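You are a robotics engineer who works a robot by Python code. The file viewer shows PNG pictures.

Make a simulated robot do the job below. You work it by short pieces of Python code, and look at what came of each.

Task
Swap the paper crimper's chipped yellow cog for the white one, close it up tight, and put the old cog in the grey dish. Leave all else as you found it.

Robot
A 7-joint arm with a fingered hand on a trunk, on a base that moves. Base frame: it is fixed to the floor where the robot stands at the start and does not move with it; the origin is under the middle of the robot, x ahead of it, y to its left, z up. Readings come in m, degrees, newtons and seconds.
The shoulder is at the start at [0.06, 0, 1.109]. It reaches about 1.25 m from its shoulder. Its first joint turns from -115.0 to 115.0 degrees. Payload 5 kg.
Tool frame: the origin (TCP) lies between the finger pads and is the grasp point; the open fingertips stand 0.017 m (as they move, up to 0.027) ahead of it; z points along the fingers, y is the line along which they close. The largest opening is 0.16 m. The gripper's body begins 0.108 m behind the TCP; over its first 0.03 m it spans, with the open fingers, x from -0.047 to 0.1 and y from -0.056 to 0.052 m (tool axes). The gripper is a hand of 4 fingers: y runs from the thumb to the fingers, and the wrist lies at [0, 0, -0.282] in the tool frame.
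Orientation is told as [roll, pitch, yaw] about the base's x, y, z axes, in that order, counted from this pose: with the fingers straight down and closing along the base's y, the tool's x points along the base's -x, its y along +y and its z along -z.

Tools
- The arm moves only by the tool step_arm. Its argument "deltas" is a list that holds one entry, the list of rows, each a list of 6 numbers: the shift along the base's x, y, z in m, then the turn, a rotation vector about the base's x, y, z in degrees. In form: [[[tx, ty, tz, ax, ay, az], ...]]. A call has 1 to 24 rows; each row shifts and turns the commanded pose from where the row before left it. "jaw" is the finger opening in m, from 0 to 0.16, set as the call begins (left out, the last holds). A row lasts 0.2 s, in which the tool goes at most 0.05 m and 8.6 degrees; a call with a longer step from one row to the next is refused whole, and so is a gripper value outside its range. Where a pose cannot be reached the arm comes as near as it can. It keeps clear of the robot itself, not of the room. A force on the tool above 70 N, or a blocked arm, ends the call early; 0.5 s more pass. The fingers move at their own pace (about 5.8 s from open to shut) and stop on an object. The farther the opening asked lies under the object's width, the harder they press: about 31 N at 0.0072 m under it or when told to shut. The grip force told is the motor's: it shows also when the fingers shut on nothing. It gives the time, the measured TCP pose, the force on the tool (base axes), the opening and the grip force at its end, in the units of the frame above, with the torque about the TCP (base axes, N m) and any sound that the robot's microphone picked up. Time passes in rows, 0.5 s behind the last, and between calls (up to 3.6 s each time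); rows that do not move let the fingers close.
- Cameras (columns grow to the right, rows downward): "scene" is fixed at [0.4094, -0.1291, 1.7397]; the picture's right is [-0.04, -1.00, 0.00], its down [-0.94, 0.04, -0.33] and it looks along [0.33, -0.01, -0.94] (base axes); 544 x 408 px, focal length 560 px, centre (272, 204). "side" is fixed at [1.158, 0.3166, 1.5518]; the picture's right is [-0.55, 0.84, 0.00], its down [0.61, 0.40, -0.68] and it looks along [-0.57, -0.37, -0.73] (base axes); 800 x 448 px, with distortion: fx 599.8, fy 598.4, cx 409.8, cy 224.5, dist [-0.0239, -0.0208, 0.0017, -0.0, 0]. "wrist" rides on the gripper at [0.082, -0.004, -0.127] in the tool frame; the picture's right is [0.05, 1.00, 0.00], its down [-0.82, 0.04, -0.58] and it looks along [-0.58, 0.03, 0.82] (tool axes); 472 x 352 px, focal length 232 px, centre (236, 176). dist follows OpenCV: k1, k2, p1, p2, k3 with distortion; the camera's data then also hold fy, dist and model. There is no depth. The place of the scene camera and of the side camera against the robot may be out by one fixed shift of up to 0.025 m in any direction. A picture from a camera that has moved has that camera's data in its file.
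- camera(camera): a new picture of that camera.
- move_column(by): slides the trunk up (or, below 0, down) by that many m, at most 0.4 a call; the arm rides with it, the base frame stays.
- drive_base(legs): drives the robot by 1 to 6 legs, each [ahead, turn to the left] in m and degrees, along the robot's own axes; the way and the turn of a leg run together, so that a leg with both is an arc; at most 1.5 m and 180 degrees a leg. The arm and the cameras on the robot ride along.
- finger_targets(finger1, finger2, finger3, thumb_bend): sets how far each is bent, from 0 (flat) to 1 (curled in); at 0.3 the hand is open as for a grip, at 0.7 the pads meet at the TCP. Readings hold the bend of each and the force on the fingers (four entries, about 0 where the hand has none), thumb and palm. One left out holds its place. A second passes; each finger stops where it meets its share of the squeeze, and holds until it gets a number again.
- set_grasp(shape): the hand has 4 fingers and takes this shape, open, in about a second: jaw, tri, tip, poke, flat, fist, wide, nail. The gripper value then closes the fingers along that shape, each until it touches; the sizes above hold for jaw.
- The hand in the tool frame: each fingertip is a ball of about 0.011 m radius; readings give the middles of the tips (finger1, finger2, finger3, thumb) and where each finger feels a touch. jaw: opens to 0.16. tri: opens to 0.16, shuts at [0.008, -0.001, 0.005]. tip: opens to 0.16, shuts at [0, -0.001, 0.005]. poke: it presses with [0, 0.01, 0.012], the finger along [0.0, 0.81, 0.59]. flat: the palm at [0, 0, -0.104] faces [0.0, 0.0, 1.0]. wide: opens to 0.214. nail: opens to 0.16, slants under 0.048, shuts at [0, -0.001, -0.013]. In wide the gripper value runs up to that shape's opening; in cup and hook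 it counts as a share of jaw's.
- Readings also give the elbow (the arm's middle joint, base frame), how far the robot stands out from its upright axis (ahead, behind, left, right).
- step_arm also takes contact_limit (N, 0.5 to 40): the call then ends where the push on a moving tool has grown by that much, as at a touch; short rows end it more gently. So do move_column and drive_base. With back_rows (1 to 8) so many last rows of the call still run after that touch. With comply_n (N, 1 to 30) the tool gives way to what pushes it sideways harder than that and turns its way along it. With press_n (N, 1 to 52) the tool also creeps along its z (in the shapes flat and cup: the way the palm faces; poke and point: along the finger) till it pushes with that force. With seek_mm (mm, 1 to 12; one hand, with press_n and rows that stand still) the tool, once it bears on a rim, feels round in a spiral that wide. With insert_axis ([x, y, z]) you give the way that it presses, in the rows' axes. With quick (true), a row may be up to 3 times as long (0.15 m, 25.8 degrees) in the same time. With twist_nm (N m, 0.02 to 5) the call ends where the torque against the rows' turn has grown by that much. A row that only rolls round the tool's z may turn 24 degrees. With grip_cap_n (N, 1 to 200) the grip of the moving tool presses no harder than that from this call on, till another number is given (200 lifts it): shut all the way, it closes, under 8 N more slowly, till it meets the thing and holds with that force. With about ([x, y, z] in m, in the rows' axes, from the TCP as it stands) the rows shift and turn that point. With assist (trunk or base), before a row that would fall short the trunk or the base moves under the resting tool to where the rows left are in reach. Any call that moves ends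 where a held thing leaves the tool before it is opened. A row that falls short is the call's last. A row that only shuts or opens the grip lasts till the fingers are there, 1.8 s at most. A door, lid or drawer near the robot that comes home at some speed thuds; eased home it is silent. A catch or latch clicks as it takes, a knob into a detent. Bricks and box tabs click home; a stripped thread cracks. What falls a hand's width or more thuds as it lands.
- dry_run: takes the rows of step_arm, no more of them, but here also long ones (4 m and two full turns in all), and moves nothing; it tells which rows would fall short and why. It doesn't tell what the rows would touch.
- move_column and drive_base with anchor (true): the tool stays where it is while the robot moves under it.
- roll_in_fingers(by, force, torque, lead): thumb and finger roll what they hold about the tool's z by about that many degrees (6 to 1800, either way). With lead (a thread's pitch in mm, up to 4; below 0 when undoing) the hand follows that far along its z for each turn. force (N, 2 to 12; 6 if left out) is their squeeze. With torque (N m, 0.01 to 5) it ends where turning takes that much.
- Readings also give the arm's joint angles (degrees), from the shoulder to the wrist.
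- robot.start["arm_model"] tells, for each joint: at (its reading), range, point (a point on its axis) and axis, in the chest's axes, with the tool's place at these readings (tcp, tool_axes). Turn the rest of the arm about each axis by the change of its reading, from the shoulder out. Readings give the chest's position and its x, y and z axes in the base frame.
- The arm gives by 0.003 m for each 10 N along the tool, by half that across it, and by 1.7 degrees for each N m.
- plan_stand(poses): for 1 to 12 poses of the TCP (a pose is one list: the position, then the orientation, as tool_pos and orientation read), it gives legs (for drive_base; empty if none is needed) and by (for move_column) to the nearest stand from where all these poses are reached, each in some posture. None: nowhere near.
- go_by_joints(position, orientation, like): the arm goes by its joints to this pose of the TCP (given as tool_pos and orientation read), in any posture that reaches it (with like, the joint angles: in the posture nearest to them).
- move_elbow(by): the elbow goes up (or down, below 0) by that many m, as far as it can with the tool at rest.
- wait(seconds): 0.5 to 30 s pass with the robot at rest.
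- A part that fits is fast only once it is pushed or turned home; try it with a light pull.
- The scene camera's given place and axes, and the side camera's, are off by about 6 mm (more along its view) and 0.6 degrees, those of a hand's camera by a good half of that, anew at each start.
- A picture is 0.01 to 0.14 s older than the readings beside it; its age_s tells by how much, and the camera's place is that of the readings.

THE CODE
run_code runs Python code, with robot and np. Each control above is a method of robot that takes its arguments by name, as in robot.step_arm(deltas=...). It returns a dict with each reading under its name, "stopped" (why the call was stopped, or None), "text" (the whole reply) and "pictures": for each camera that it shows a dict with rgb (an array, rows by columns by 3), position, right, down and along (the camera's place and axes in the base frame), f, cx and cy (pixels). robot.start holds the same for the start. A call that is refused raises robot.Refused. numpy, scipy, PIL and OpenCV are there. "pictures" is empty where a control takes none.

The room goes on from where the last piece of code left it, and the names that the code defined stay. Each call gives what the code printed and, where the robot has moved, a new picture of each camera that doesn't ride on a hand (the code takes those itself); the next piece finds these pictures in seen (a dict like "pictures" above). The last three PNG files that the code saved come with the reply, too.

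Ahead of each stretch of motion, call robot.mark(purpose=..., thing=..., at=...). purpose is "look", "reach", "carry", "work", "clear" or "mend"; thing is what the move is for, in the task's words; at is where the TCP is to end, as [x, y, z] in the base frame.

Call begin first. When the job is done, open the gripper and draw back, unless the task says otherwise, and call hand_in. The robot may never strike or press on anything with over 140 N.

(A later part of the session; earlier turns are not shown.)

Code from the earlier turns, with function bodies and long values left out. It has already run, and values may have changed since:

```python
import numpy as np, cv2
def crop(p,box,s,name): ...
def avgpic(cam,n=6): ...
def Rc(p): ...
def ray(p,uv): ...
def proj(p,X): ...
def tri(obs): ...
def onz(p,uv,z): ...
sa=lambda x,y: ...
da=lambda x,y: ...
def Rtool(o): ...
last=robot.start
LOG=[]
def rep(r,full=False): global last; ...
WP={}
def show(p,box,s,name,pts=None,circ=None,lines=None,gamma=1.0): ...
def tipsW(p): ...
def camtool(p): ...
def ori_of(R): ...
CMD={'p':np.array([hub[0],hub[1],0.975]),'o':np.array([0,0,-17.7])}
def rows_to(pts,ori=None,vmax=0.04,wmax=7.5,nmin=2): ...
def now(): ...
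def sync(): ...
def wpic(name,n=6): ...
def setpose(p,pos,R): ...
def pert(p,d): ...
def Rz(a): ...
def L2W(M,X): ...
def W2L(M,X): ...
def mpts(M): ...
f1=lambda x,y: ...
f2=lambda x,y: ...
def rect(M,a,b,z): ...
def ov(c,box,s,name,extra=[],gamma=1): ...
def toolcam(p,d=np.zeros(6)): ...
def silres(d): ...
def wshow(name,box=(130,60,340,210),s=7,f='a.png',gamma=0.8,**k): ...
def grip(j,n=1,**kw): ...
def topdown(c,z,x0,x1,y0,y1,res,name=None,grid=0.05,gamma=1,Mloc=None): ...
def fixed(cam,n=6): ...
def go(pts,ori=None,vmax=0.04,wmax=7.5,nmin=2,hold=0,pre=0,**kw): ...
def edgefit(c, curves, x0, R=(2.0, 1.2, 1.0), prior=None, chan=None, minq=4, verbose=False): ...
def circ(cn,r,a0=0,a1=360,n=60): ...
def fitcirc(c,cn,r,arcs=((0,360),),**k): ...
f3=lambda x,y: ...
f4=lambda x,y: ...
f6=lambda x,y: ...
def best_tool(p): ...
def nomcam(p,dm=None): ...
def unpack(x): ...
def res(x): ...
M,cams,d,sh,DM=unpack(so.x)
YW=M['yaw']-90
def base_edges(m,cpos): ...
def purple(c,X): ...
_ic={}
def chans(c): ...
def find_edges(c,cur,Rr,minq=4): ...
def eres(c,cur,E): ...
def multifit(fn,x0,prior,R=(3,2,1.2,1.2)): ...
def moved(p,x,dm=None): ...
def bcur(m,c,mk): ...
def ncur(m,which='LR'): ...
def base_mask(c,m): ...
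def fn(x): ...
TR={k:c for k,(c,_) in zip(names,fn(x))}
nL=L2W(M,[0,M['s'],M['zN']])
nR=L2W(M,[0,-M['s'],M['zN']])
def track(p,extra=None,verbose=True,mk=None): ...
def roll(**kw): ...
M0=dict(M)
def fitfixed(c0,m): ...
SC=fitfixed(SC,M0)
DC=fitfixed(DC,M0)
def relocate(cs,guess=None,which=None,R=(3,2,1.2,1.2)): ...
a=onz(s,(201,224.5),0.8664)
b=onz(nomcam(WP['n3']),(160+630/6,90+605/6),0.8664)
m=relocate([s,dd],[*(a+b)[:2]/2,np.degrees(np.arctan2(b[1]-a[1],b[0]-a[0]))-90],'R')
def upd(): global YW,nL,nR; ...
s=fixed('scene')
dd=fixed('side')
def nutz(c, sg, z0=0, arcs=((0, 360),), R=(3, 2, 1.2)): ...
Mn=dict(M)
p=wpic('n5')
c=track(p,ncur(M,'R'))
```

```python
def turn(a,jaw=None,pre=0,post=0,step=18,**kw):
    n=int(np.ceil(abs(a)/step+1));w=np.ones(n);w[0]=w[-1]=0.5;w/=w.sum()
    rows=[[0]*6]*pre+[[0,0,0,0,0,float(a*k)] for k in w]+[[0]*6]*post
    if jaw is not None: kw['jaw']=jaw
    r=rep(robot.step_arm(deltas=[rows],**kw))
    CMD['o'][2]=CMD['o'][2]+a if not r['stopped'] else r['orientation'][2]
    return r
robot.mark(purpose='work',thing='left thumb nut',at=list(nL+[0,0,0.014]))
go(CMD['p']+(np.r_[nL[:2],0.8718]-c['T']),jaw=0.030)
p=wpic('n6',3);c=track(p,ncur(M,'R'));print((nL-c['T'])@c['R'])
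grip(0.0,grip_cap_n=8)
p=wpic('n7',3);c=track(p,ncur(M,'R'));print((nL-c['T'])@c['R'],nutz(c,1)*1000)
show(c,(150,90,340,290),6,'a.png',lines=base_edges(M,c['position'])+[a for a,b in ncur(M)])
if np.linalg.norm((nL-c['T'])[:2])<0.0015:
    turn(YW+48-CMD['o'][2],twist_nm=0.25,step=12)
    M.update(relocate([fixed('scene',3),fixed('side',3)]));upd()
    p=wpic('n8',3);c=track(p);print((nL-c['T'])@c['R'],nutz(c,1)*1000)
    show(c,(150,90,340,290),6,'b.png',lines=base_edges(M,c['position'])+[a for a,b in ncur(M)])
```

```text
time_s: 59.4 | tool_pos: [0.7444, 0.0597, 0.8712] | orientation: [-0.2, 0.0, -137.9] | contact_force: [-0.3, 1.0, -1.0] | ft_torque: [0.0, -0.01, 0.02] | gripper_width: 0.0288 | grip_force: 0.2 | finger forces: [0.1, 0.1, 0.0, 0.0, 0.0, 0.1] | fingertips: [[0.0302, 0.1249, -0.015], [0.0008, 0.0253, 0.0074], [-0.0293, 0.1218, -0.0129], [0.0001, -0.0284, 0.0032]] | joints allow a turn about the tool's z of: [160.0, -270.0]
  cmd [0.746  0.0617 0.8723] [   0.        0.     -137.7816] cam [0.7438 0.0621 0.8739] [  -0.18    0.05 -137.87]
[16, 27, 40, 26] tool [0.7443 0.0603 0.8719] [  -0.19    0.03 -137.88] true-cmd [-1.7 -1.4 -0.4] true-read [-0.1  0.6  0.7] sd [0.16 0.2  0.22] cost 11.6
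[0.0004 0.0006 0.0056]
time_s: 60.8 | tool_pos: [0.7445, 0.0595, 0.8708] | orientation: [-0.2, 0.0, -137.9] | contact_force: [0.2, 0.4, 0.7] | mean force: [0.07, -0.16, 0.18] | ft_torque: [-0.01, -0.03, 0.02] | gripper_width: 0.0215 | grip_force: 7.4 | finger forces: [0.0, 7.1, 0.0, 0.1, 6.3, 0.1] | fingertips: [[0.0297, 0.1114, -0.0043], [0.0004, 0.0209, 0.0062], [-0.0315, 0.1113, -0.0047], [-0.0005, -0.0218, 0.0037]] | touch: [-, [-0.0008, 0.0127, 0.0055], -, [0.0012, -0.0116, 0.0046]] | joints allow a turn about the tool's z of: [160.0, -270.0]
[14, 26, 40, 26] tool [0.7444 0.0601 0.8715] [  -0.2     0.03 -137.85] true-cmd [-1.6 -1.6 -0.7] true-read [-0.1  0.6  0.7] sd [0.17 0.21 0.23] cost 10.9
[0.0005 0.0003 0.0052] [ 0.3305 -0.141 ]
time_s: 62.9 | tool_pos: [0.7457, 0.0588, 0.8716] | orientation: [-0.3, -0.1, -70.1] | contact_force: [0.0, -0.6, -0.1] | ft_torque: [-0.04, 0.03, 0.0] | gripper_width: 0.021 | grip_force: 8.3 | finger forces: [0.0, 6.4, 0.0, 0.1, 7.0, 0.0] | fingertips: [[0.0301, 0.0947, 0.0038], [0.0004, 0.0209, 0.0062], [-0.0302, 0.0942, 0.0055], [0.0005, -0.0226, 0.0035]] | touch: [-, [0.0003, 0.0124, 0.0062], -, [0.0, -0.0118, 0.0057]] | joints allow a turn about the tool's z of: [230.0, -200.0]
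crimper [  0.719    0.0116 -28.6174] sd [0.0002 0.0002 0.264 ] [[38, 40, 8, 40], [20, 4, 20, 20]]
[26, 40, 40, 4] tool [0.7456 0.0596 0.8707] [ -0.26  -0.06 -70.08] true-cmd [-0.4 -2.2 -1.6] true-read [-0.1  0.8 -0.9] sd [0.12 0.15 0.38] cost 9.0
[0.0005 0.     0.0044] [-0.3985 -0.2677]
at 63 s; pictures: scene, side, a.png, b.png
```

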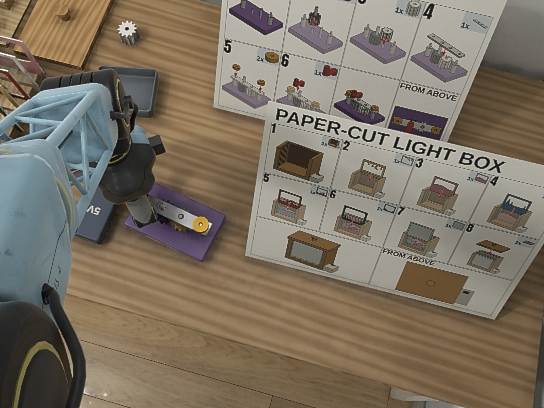

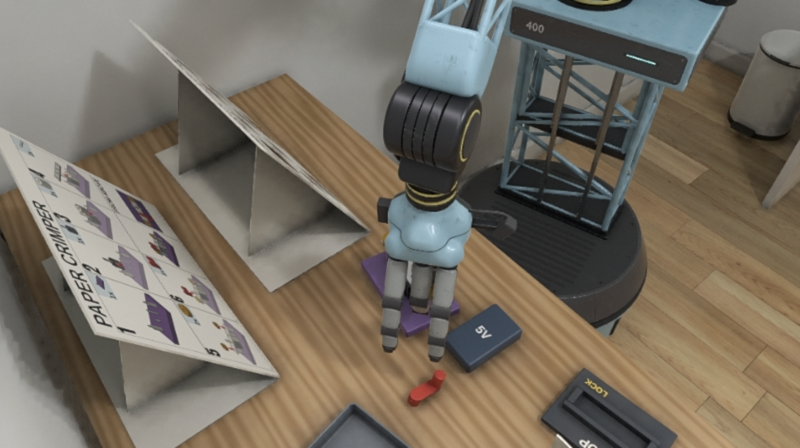

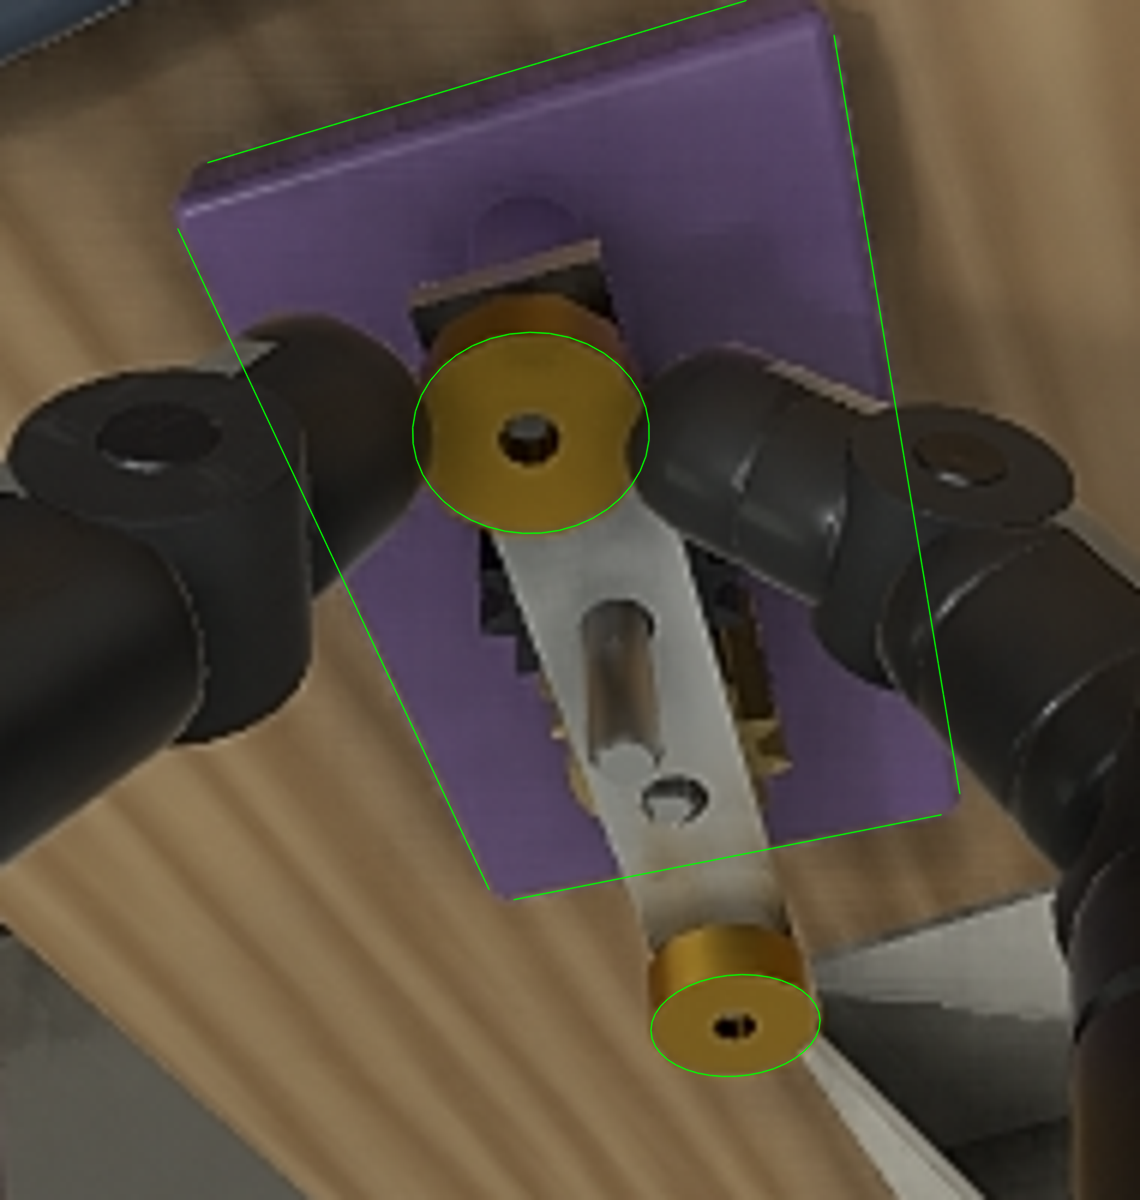

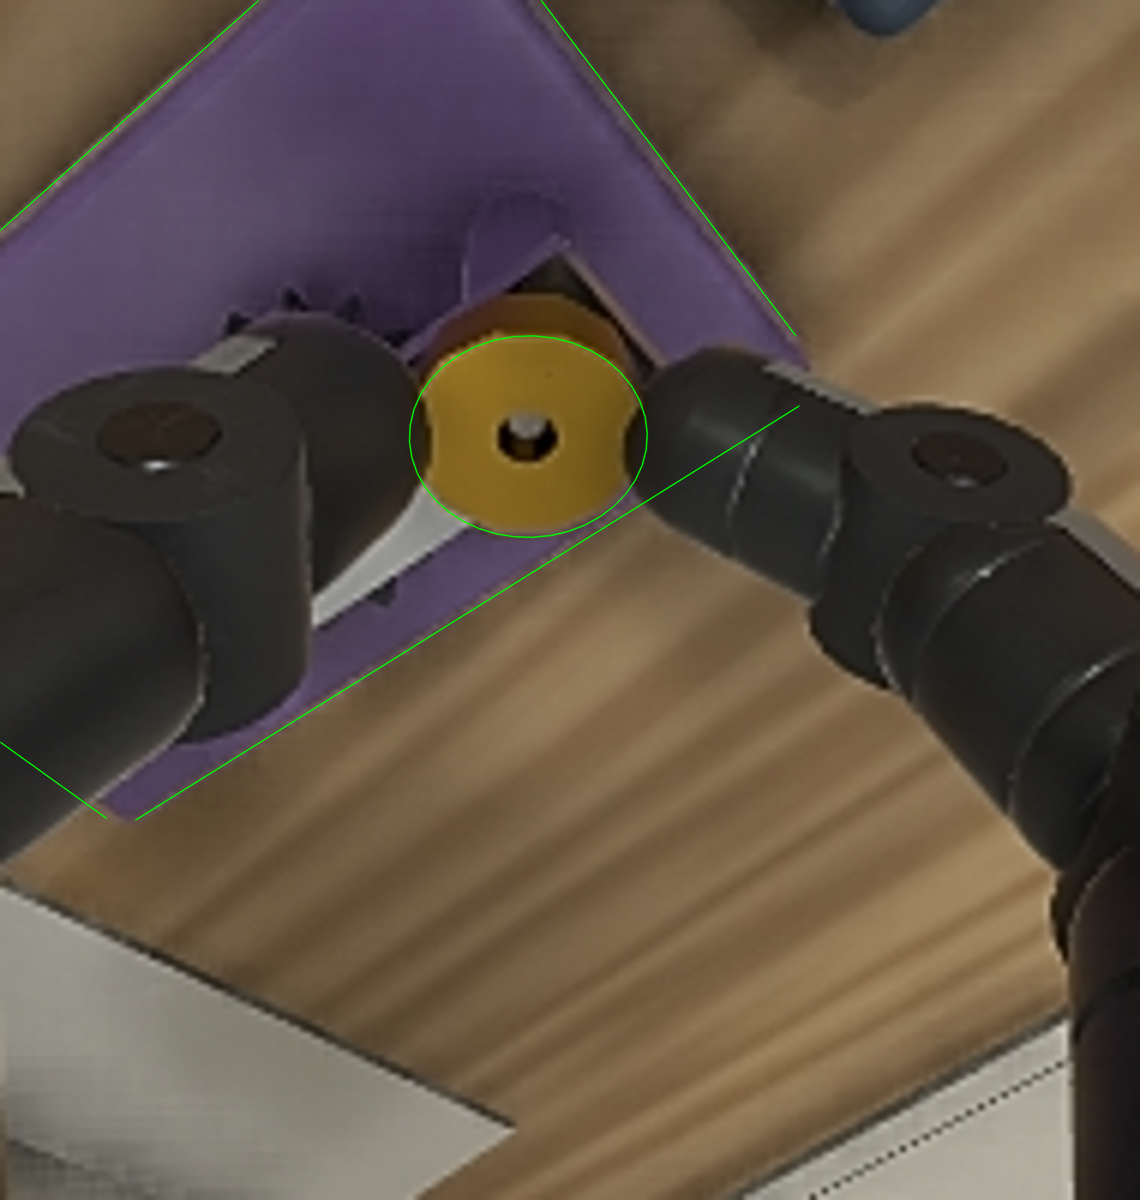

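```python
def locate(name,extra=lambda m:[],n=3,verbose=True):
    p=wpic(name,n);cs=[fixed('scene',n),fixed('side',n)]
    mks=[base_mask(c,M) for c in cs+[nomcam(p)]]
    def fn(x):
        m=dict(M);m.update(zip(('x','y','yaw'),x));c=moved(p,x[3:])
        out=[(cc,bcur(m,cc,k)) for cc,k in zip(cs,mks) if sum(a.sum()>2 for a in k)]
        return out+[(c,bcur(m,c,mks[2])+extra(m))]
    x0=np.r_[M['x'],M['y'],M['yaw'],np.zeros(6)]
    x=multifit(fn,x0,lambda x:(x-x0)/np.r_[0.005,0.005,3,[0.0012]*3,[0.001]*3],R=(3,1.5,1.2))
    M.update(zip(('x','y','yaw'),x));upd();c=moved(p,x[3:]);_ic.clear()
    if verbose: print('crimper',x[:3],'moved',((x-x0)[:3]*[1000,1000,1]).round(1),'tool',c['T'],ori_of(c['R']).round(1),'true-cmd',((c['T']-p['cmd'][0])*1000).round(1),'true-read',((c['T']-p['tcp'])*1000).round(1),'cost',round(multifit.cost))
    c['fx']=cs
    return c
def brief(r): return {k:r[k] for k in ('time_s','tool_pos','gripper_width','finger forces','mean force','ft_torque','heard','stopped') if r.get(k) is not None}
QUIET=True
def rep(r,full=False):
    global last
    last=r;LOG.append(r)
    if QUIET: print(brief(r));return r
    skip=('elbow','trunk travel','robot x','stands out','chest','joint','bend','shape')
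    print(' | '.join(l for l in r['text'].split('\n') if not l.startswith(skip)))
    return r
CMD['p']=c['T'].copy()
NZ={1:0.0006,-1:0.0};TURNED={1:0,-1:0};HIST=[]
def trows(a,step=20):
    n=int(np.ceil(abs(a)/step+1));w=np.ones(n);w[0]=w[-1]=0.5;w/=w.sum();return [[0,0,0,0,0,float(a*k)] for k in w]
def raw(rows,**kw):
    r=rep(robot.step_arm(deltas=[[list(map(float,a)) for a in rows]],**kw));s=np.sum(rows,0)
    if r['stopped']: CMD['p']=np.array(r['tool_pos']);CMD['o'][2]=r['orientation'][2]
    else: CMD['p']=CMD['p']+s[:3];CMD['o'][2]+=s[5]
    return r
Z6=[0]*6
def rewind(sg,th0,other,shift=None):
    rows=[Z6]+([list(shift)+[0,0,0]] if shift is not None else [])+trows(YW+th0-CMD['o'][2])
    r=raw(rows,jaw=0.032)
    c=locate('s',lambda m:ncur(m,other));NZ[sg]=nutz(c,sg,NZ[sg],R=(2,1.2))[0]
    e=L2W(M,[0,sg*M['s'],M['zN']+NZ[sg]])-c['T'];CMD['p']=c['T'].copy()
    HIST.append((sg,TURNED[sg],NZ[sg]));print('   nut up',round(NZ[sg]*1000,2),'turned',round(TURNED[sg]),'err',(e*1000).round(1))
    return c,e
r=raw([Z6],jaw=0.032)
c,e=rewind(1,-50,'R',shift=[0,0,0.001])
show(c,(150,90,340,290),6,'a.png',lines=base_edges(M,c['position'])+[a for a,b in ncur(M)])
```

```text
{'time_s': 64.4, 'tool_pos': [0.745, 0.0598, 0.8724], 'gripper_width': 0.0308, 'finger forces': [0.0, 0.1, 0.1, 0.0, 0.0, 0.1], 'mean force': [-0.34, 0.01, -0.65], 'ft_torque': [-0.02, 0.0, 0.01]}
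{'time_s': 66.6, 'tool_pos': [0.7454, 0.0596, 0.8728], 'gripper_width': 0.0308, 'finger forces': [0.0, 0.1, 0.0, 0.0, 0.0, 0.0], 'ft_torque': [-0.04, 0.0, -0.01]}
crimper [  0.7191   0.0117 -28.0084] moved [0.2 0.1 0.6] tool [0.7451 0.061  0.873 ] [   0.    -0.2 -168.8] true-cmd [-0.5  1.5  1.3] true-read [-0.3  1.4  0.2] cost 20
   nut up -0.75 turned 0 err [-0.  -0.6 -7.4]
at 67 s; pictures: scene, side, a.png
```

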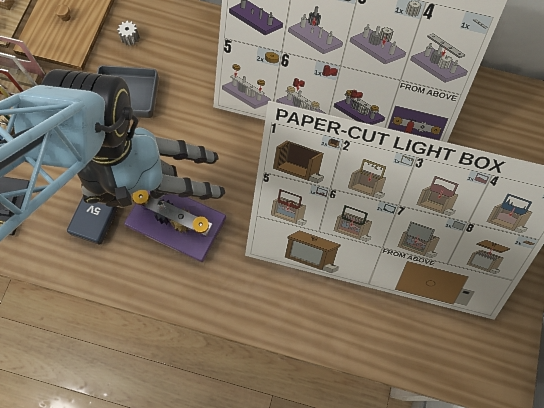

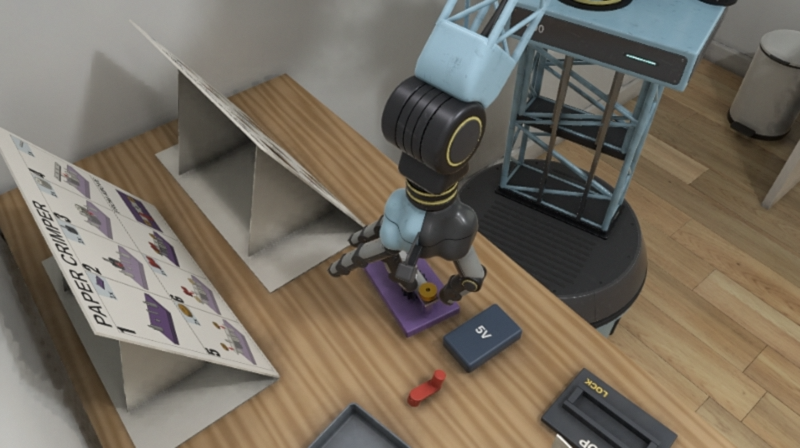

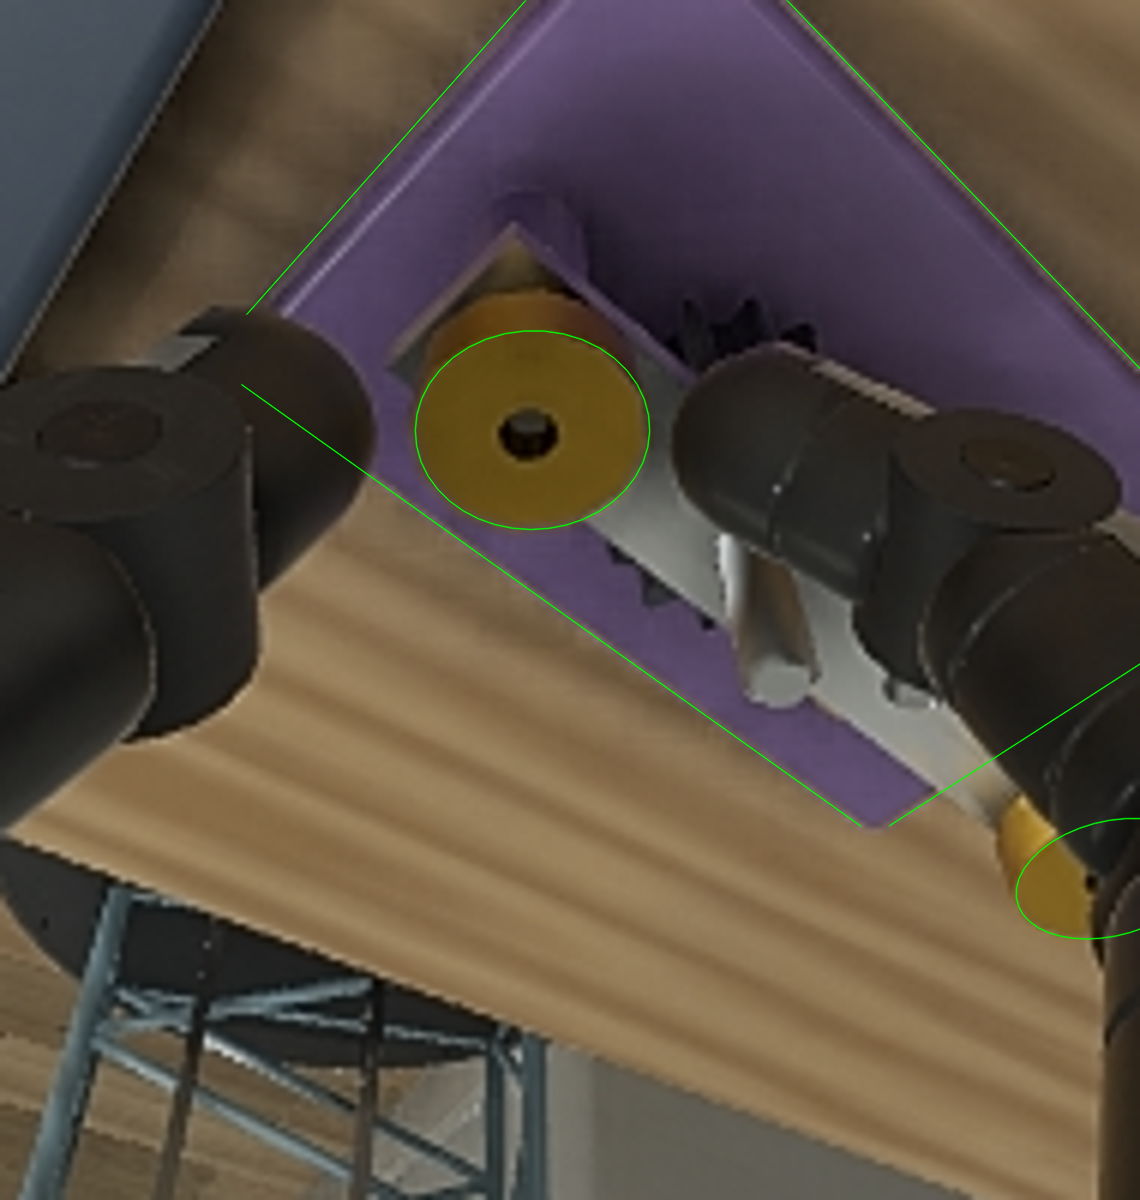

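```python
def nutz(c,sg,z0=0,arcs=((0,360),),R=(3,2,1.2)):
    ty=c['R'][:,1]
    def fn(x):
        cn=L2W(M,[0,sg*M['s'],M['zN']+x[0]])+ty*x[1]
        return [(c,[(circ(cn,M['rn'],*a,n=50),'rgb') for a in arcs]+[(circ(cn,0.0033,n=24),'rgb')])]
    return multifit(fn,[z0,0],lambda x:x[1:]/0.002,R=R)
NZ[1]=nutz(c,1,0.0006)[0];print(NZ)
e=L2W(M,[0,M['s'],M['zN']+NZ[1]])-c['T']
def stroke(sg,c,e,th1,force=8,twist=0.2,zmin=0.8725,zoff=0.003):
    zt=max(zmin,M['z']+M['zN']+NZ[sg]+zoff)
    d=np.r_[e[:2]*(np.linalg.norm(e[:2])>0.0008),(zt-c['T'][2])*(abs(zt-c['T'][2])>0.0009)]
    assert np.linalg.norm(d)<0.004,d
    r=raw(([list(d)+[0,0,0]] if np.any(d) else [])+[Z6],jaw=0.0,grip_cap_n=force)
    ff=r['finger forces'];assert 0.018<r['gripper_width']<0.027 and min(ff[1],ff[4])>force*0.4,'grip'
    r=raw(trows(YW+th1-CMD['o'][2]),twist_nm=twist)
    assert 0.018<r['gripper_width']<0.027,'slip'
    if not r['stopped']: TURNED[sg]+=th1-(ori_of(c['R'])[2]-YW+180)%360+180
    return r
for i in range(4):
    r=stroke(1,c,e,50)
    if r['stopped'] or r.get('heard'): break
    c,e=rewind(1,-52,'R')
def nview(c,name='a.png',box=(150,90,340,260),s=6):
    show(c,box,s,name,lines=base_edges(M,c['position'])+[circ(L2W(M,[0,sg*M['s'],M['zN']+NZ[sg]]),M['rn']) for sg in (1,-1)],gamma=0.8)
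nview(c)
```

```text
{1: np.float64(-8.57971479757485e-05), -1: 0.0}
{'time_s': 67.9, 'tool_pos': [0.7455, 0.0596, 0.8729], 'gripper_width': 0.0199, 'finger forces': [0.0, 7.6, 0.0, 0.1, 7.7, 0.0], 'mean force': [0.18, 0.24, 0.08], 'ft_torque': [0.02, -0.02, 0.02]}
{'time_s': 69.8, 'tool_pos': [0.7458, 0.0596, 0.8733], 'gripper_width': 0.0195, 'finger forces': [0.0, 6.3, 0.0, 0.0, 9.3, 0.1], 'ft_torque': [-0.03, 0.04, -0.02]}
{'time_s': 72.7, 'tool_pos': [0.7433, 0.0613, 0.8731], 'gripper_width': 0.0303, 'finger forces': [0.0, 0.1, 0.0, 0.0, 0.0, 0.1], 'ft_torque': [-0.02, 0.01, -0.03]}
crimper [  0.7191   0.0116 -28.0143] moved [-0.  -0.1 -0. ] tool [0.744  0.0615 0.8733] [   0.    -0.  -170.1] true-cmd [-1.1  0.5  0.3] true-read [0.7 0.2 0.2] cost 15
   nut up 0.41 turned 101 err [ 1.  -1.2 -6.5]
{'time_s': 74.5, 'tool_pos': [0.7455, 0.0604, 0.874], 'gripper_width': 0.0211, 'finger forces': [0.0, 6.8, 0.0, 0.0, 5.6, 0.0], 'ft_torque': [-0.05, -0.02, -0.04]}
{'time_s': 76.3, 'tool_pos': [0.7461, 0.0596, 0.8743], 'gripper_width': 0.0208, 'finger forces': [0.0, 6.5, 0.0, 0.1, 7.1, 0.0], 'ft_torque': [-0.03, -0.01, -0.01]}
{'time_s': 79.4, 'tool_pos': [0.7451, 0.0597, 0.8743], 'gripper_width': 0.0301, 'finger forces': [0.0, 0.0, 0.0, 0.0, 0.0, 0.1], 'ft_torque': [-0.02, 0.02, 0.0]}
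crimper [  0.7191   0.0116 -28.105 ] moved [-0.  -0.  -0.1] tool [0.7462 0.0595 0.8739] [   0.1   -0.2 -170.1] true-cmd [ 1.1 -0.8  0.7] true-read [ 1.1 -0.2 -0.4] cost 16
   nut up 0.7 turned 203 err [-1.1  0.7 -6.9]
{'time_s': 80.4, 'tool_pos': [0.7457, 0.0616, 0.8727], 'gripper_width': 0.0196, 'finger forces': [0.1, 6.8, 0.0, 0.0, 6.9, 0.0], 'ft_torque': [0.01, 0.0, 0.03]}
{'time_s': 82.3, 'tool_pos': [0.7456, 0.0614, 0.873], 'gripper_width': 0.0193, 'finger forces': [0.1, 7.5, 0.0, 0.0, 8.6, 0.0], 'ft_torque': [-0.01, 0.02, 0.01]}
{'time_s': 85.9, 'tool_pos': [0.7456, 0.059, 0.8743], 'gripper_width': 0.0305, 'finger forces': [0.0, 2.3, 0.0, 0.0, 0.1, 0.0], 'ft_torque': [-0.04, 0.06, 0.03]}
crimper [  0.719    0.0117 -28.084 ] moved [-0.1  0.1  0. ] tool [0.7458 0.0609 0.8727] [  -0.1   -0.2 -170.2] true-cmd [0.8 0.7 0.2] true-read [ 0.2  1.9 -1.6] cost 18
   nut up 0.64 turned 305 err [-0.9 -0.6 -5.7]
{'time_s': 86.7, 'tool_pos': [0.7451, 0.0596, 0.874], 'gripper_width': 0.0206, 'finger forces': [0.0, 5.6, 0.1, 0.0, 4.2, 0.1], 'ft_torque': [-0.09, 0.0, 0.01]}
{'time_s': 88.5, 'tool_pos': [0.744, 0.0593, 0.8721], 'gripper_width': 0.0202, 'finger forces': [0.0, 8.6, 0.1, 0.1, 5.5, 0.0], 'ft_torque': [-0.03, -0.02, -0.02]}
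{'time_s': 91.4, 'tool_pos': [0.7436, 0.0595, 0.8721], 'gripper_width': 0.0312, 'finger forces': [0.0, 1.5, 0.0, 0.0, 0.0, 0.0], 'ft_torque': [-0.03, -0.03, -0.01]}
crimper [  0.7191   0.0116 -28.0555] moved [ 0.1 -0.1  0. ] tool [0.7438 0.0599 0.8726] [   0.    -0.1 -170.4] true-cmd [-1.1 -0.4 -0. ] true-read [0.2 0.4 0.5] cost 17
   nut up 1.23 turned 407 err [ 1.2  0.3 -5.1]
at 91 s; pictures: scene, side, a.png
```

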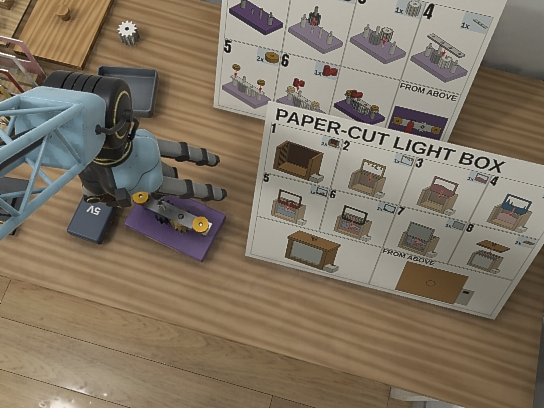

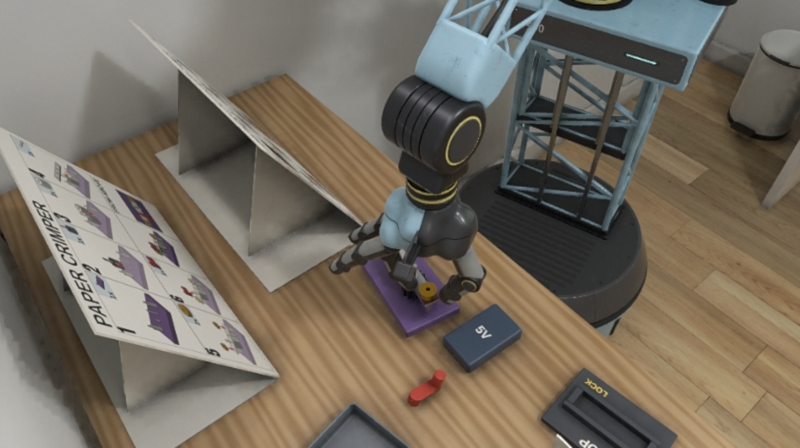

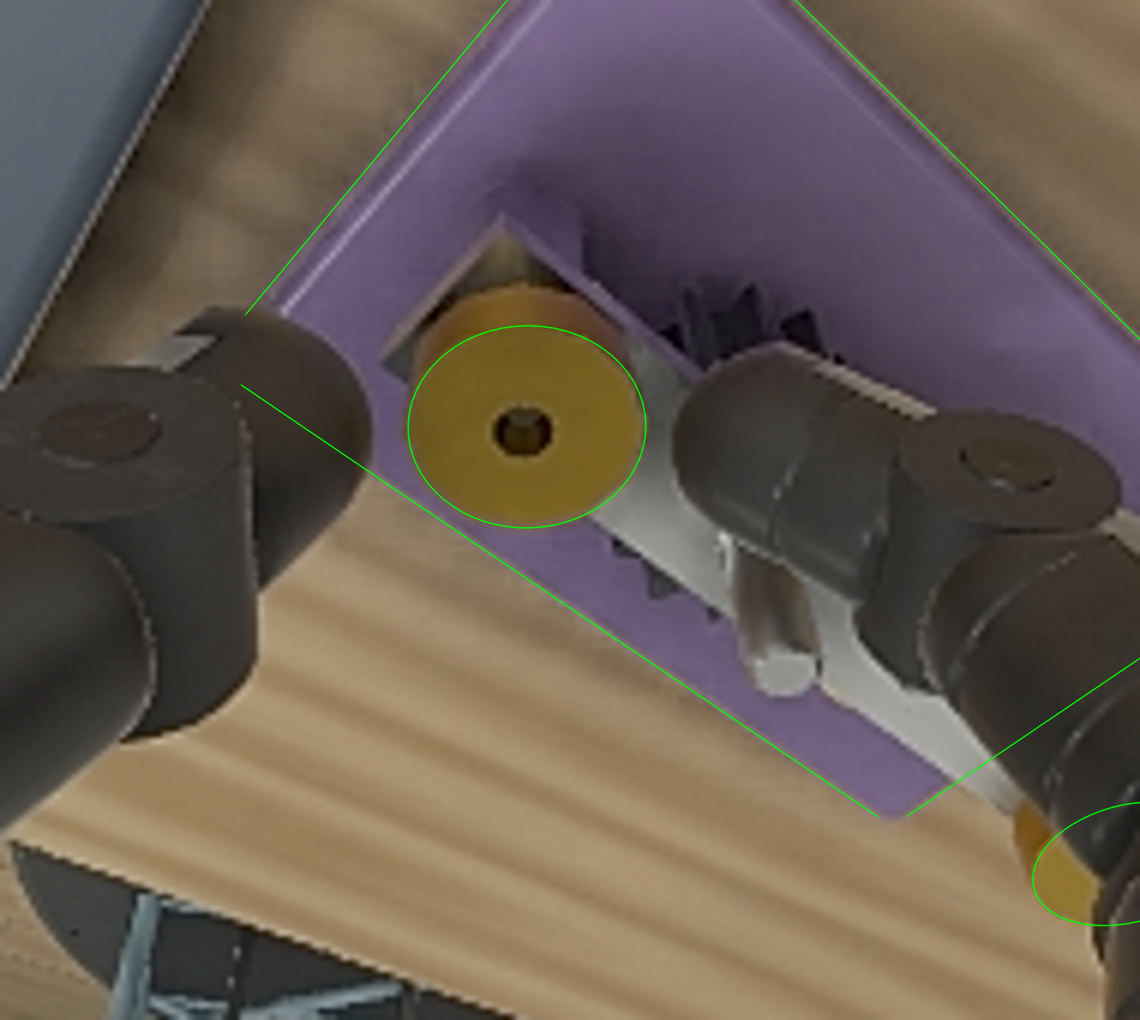

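```python
def stroke(sg,c,e,th1,force=8,twist=0.2,zmin=0.8738,zoff=0.003,post=0):
    zt=max(zmin,M['z']+M['zN']+NZ[sg]+zoff)
    d=np.r_[0.6*e[:2]*(np.linalg.norm(e[:2])>0.0011),(zt-c['T'][2])*(abs(zt-c['T'][2])>0.0008)]
    assert np.linalg.norm(d)<0.004,d
    r=raw(([list(d)+[0,0,0]] if np.any(d) else [])+[Z6],jaw=0.0,grip_cap_n=force)
    ff=r['finger forces'];assert 0.018<r['gripper_width']<0.027 and min(ff[1],ff[4])>force*0.3,'grip'
    r=raw(trows(YW+th1-CMD['o'][2])+[Z6]*post,twist_nm=twist)
    assert 0.018<r['gripper_width']<0.027,'slip'
    TURNED[sg]+=(r['orientation'][2]-ori_of(c['R'])[2]+180)%360-180
    return r
def nutz_side(c,sg,z0):
    d=c['fx'][1]
    return multifit(lambda x:[(d,[(circ(L2W(M,[0,sg*M['s'],M['zN']+x[0]]),M['rn'],n=50),'rgb')])],[z0],lambda x:np.zeros(1),R=(2,1.2))[0]
for i in range(5):
    r=stroke(1,c,e,50)
    if r['stopped'] or r.get('heard'): break
    c,e=rewind(1,-52,'R');print('   side',round(nutz_side(c,1,NZ[1])*1000,2))
    if last['stopped'] or last.get('heard'): break
nview(c);show(c['fx'][1],(390,260,470,340),12,'b.png',circ=[(L2W(M,[0,M['s'],M['zN']+NZ[1]]),M['rn'])])
```

```text
{'time_s': 92.2, 'tool_pos': [0.7449, 0.0604, 0.8728], 'gripper_width': 0.02, 'finger forces': [0.0, 3.6, 0.0, 0.0, 3.7, 0.0], 'ft_torque': [0.02, 0.03, -0.01]}
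{'time_s': 94.2, 'tool_pos': [0.7449, 0.0608, 0.8727], 'gripper_width': 0.0207, 'finger forces': [0.0, 8.6, 0.0, 0.0, 7.0, 0.1], 'ft_torque': [0.0, -0.02, -0.01]}
{'time_s': 97.0, 'tool_pos': [0.7452, 0.0608, 0.8732], 'gripper_width': 0.0301, 'finger forces': [0.0, 0.0, 0.0, 0.0, 0.0, 0.1], 'ft_torque': [0.03, 0.02, 0.0]}
crimper [  0.7192   0.0117 -28.1116] moved [ 0.1  0.1 -0.1] tool [0.7453 0.0605 0.874 ] [   0.    -0.3 -170.2] true-cmd [0.7 0.3 0.2] true-read [ 0.1 -0.3  0.8] cost 17
   nut up 1.46 turned 509 err [-0.2 -0.1 -6.2]
   side 2.09
{'time_s': 98.3, 'tool_pos': [0.7452, 0.0604, 0.8729], 'gripper_width': 0.0203, 'finger forces': [0.1, 7.0, 0.1, 0.0, 6.2, 0.0], 'mean force': [-0.15, -0.28, -0.08], 'ft_torque': [0.02, 0.0, -0.02]}
{'time_s': 100.3, 'tool_pos': [0.7453, 0.0607, 0.873], 'gripper_width': 0.0203, 'finger forces': [0.1, 8.6, 0.0, 0.0, 6.2, 0.0], 'ft_torque': [0.02, -0.03, -0.01]}
{'time_s': 103.2, 'tool_pos': [0.7448, 0.0585, 0.8745], 'gripper_width': 0.0316, 'finger forces': [0.0, 0.0, 0.1, 0.0, 0.0, 0.0], 'ft_torque': [-0.04, -0.01, -0.02]}
crimper [  0.7191   0.0116 -28.1   ] moved [-0.1 -0.1  0. ] tool [0.7453 0.0598 0.8741] [  -0.3    0.1 -170.3] true-cmd [ 0.  -0.7  0.1] true-read [ 0.5  1.3 -0.4] cost 17
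   nut up 1.88 turned 611 err [-0.3  0.5 -5.9]
   side 2.17
{'time_s': 104.6, 'tool_pos': [0.7448, 0.0586, 0.8744], 'gripper_width': 0.0237, 'finger forces': [0.0, 6.0, 0.1, 0.0, 5.9, 0.1], 'mean force': [-0.07, 0.05, 0.18], 'ft_torque': [-0.02, -0.04, 0.02]}
{'time_s': 106.5, 'tool_pos': [0.7464, 0.0603, 0.874], 'gripper_width': 0.0235, 'finger forces': [0.1, 6.8, 0.0, 0.0, 5.9, 0.1], 'ft_torque': [-0.01, 0.03, -0.02]}
{'time_s': 109.5, 'tool_pos': [0.7452, 0.0587, 0.8736], 'gripper_width': 0.0321, 'finger forces': [0.0, 0.0, 0.0, 0.0, 0.0, 0.0], 'ft_torque': [0.02, -0.03, 0.0]}
crimper [  0.719    0.0117 -28.0909] moved [-0.  0.  0.] tool [0.7446 0.0601 0.8741] [  -0.3   -0.1 -170.3] true-cmd [-0.7  0.3  0. ] true-read [-0.6  1.4  0.5] cost 17
   nut up 2.29 turned 714 err [ 0.4  0.2 -5.5]
   side 2.5
{'time_s': 110.8, 'tool_pos': [0.745, 0.0597, 0.8733], 'gripper_width': 0.0237, 'finger forces': [0.0, 6.4, 0.0, 0.0, 6.4, 0.0], 'mean force': [0.19, 0.27, 0.25], 'ft_torque': [0.03, 0.01, -0.02]}
{'time_s': 112.7, 'tool_pos': [0.7461, 0.0603, 0.8739], 'gripper_width': 0.0233, 'finger forces': [0.0, 7.6, 0.1, 0.0, 5.9, 0.1], 'ft_torque': [0.02, -0.01, -0.04]}
{'time_s': 115.7, 'tool_pos': [0.7445, 0.0596, 0.8726], 'gripper_width': 0.0317, 'finger forces': [0.1, 0.4, 0.0, 0.2, 0.0, 0.0], 'ft_torque': [-0.02, 0.02, 0.02]}
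crimper [  0.7191   0.0116 -28.0842] moved [ 0.1 -0.   0. ] tool [0.7449 0.0594 0.8726] [  -0.2   -0.2 -170.5] true-cmd [ 0.3 -0.7 -1.6] true-read [ 0.4 -0.2 -0. ] cost 16
   nut up 2.55 turned 816 err [ 0.2  0.9 -3.7]
   side 2.79
{'time_s': 116.6, 'tool_pos': [0.7463, 0.0584, 0.8748], 'gripper_width': 0.0226, 'finger forces': [0.0, 2.3, 0.0, 0.0, 2.4, 0.0], 'ft_torque': [0.04, -0.03, 0.01]}
Traceback (most recent call last):
  File "code29", line 16, in <module>
    r=stroke(1,c,e,50)
  File "code29", line 7, in stroke
    ff=r['finger forces'];assert 0.018<r['gripper_width']<0.027 and min(ff[1],ff[4])>force*0.3,'grip'
                                 ^^^^^^^^^^^^^^^^^^^^^^^^^^^^^^^^^^^^^^^^^^^^^^^^^^^^^^^^^^^^^
AssertionError: grip
at 117 s; pictures: scene, side
```

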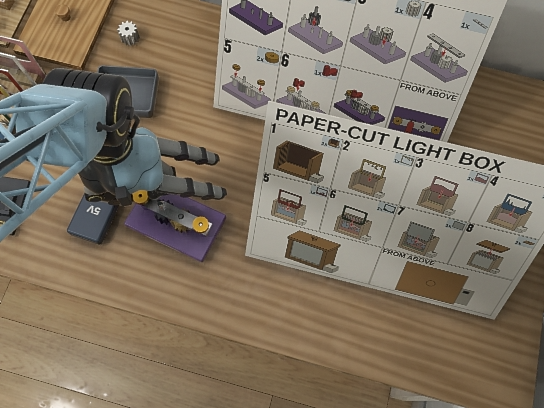

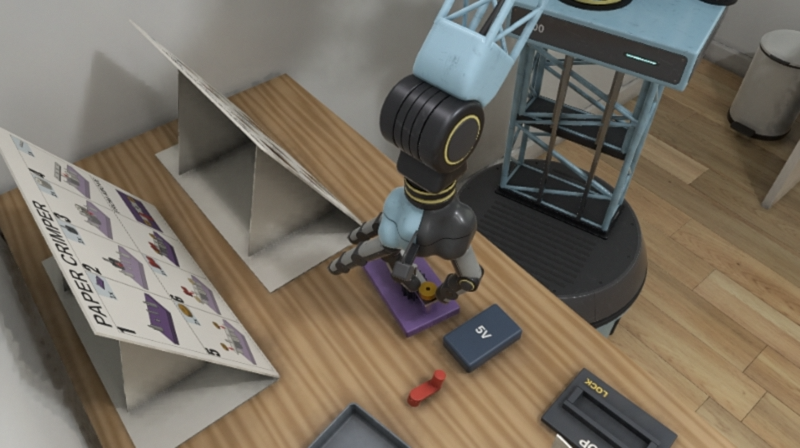

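```python
def stroke(sg,c,e,th1,force=8,twist=0.2,zmin=0.8738,zoff=0.004,post=0):
    zt=max(zmin,M['z']+M['zN']+NZ[sg]+zoff)
    d=np.r_[0.6*e[:2]*(np.linalg.norm(e[:2])>0.0011),(zt-c['T'][2])*(abs(zt-c['T'][2])>0.0008)]
    assert np.linalg.norm(d)<0.004,d
    r=raw(([list(d)+[0,0,0],Z6] if np.any(d) else [])+[Z6],jaw=0.0,grip_cap_n=force)
    ff=r['finger forces'];assert 0.018<r['gripper_width']<0.027 and min(ff[1],ff[4])>1.5,'grip'
    r=raw(trows(YW+th1-CMD['o'][2])+[Z6]*post,twist_nm=twist)
    assert 0.018<r['gripper_width']<0.027,'slip'
    TURNED[sg]+=(r['orientation'][2]-ori_of(c['R'])[2]+180)%360-180
    return r
def brief(r): return ' '.join(str(r[k]) for k in ('time_s','tool_pos','gripper_width','finger forces','mean force','heard','stopped') if r.get(k) is not None)
r=raw(trows(YW+50-CMD['o'][2]),twist_nm=0.2);TURNED[1]+=102
c,e=rewind(1,-52,'R')
for i in range(4):
    r=stroke(1,c,e,50)
    if r['stopped'] or r.get('heard'): break
    c,e=rewind(1,-52,'R');print('   side',round(nutz_side(c,1,NZ[1])*1000,2))
    if last['stopped'] or last.get('heard') or HIST[-1][2]-HIST[-3][2]<0.0001: break
nview(c);show(c['fx'][1],(390,260,470,340),12,'b.png',circ=[(L2W(M,[0,M['s'],M['zN']+NZ[1]]),M['rn'])])
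```

```text
118.6 [0.746, 0.0585, 0.8749] 0.0214 [0.0, 7.0, 0.0, 0.1, 7.0, 0.0]
121.5 [0.7451, 0.0597, 0.8747] 0.0315 [0.0, 0.1, 0.0, 0.1, 0.0, 0.0]
crimper [  0.719    0.0116 -28.0967] moved [-0.1  0.  -0. ] tool [0.7444 0.0607 0.8748] [  -0.4   -0.1 -170.5] true-cmd [-0.5  1.3  1. ] true-read [-0.7  1.   0.1] cost 17
   nut up 2.37 turned 918 err [ 0.6 -0.4 -6.1]
122.6 [0.7442, 0.0602, 0.8733] 0.0231 [0.0, 6.2, 0.1, 0.0, 6.2, 0.0] [-0.02, 0.3, 0.22]
124.5 [0.7447, 0.0601, 0.8733] 0.0224 [0.0, 6.8, 0.0, 0.1, 6.8, 0.0]
127.3 [0.744, 0.0599, 0.8736] 0.032 [0.0, 0.1, 0.1, 0.0, 0.1, 0.1]
crimper [  0.719    0.0116 -28.1638] moved [ 0.  -0.  -0.1] tool [0.7444 0.0598 0.8736] [  -0.3   -0.1 -170.6] true-cmd [-0.  -0.9 -0.2] true-read [ 0.4 -0.1  0. ] cost 17
   nut up 3.03 turned 1020 err [ 0.7  0.5 -4.3]
   side 3.39
128.7 [0.7443, 0.0601, 0.873] 0.023 [0.0, 6.6, 0.0, 0.0, 6.5, 0.1] [-0.01, -0.1, 0.25]
130.6 [0.7441, 0.0602, 0.8737] 0.0228 [0.1, 7.4, 0.0, 0.1, 6.1, 0.0]
133.5 [0.744, 0.0606, 0.874] 0.0326 [0.0, 0.0, 0.1, 0.0, 0.1, 0.0]
crimper [  0.7192   0.0116 -28.011 ] moved [ 0.2 -0.1  0.2] tool [0.7445 0.0609 0.8736] [   0.1   -0.2 -170.6] true-cmd [ 0.1  1.  -0.1] true-read [ 0.5  0.3 -0.4] cost 20
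   nut up 2.93 turned 1123 err [ 0.6 -0.6 -4.3]
   side 3.63
134.8 [0.7442, 0.0604, 0.8736] 0.0234 [0.0, 6.6, 0.2, 0.0, 6.4, 0.0] [0.18, -0.01, -0.02]
136.6 [0.7455, 0.0597, 0.8739] 0.0228 [0.1, 6.5, 0.0, 0.0, 6.6, 0.0]
139.4 [0.7457, 0.06, 0.8735] 0.0315 [0.1, 0.1, 0.0, 0.0, 0.0, 0.1]
crimper [  0.719    0.0117 -28.1581] moved [-0.2  0.1 -0.1] tool [0.7456 0.0603 0.8732] [  -0.4    0.2 -170.4] true-cmd [ 1.1 -0.6 -0.4] true-read [-0.1  0.3 -0.3] cost 17
   nut up 2.33 turned 1226 err [-0.5  0.1 -4.5]
   side 2.56
at 139 s; pictures: scene, side, a.png, b.png
```

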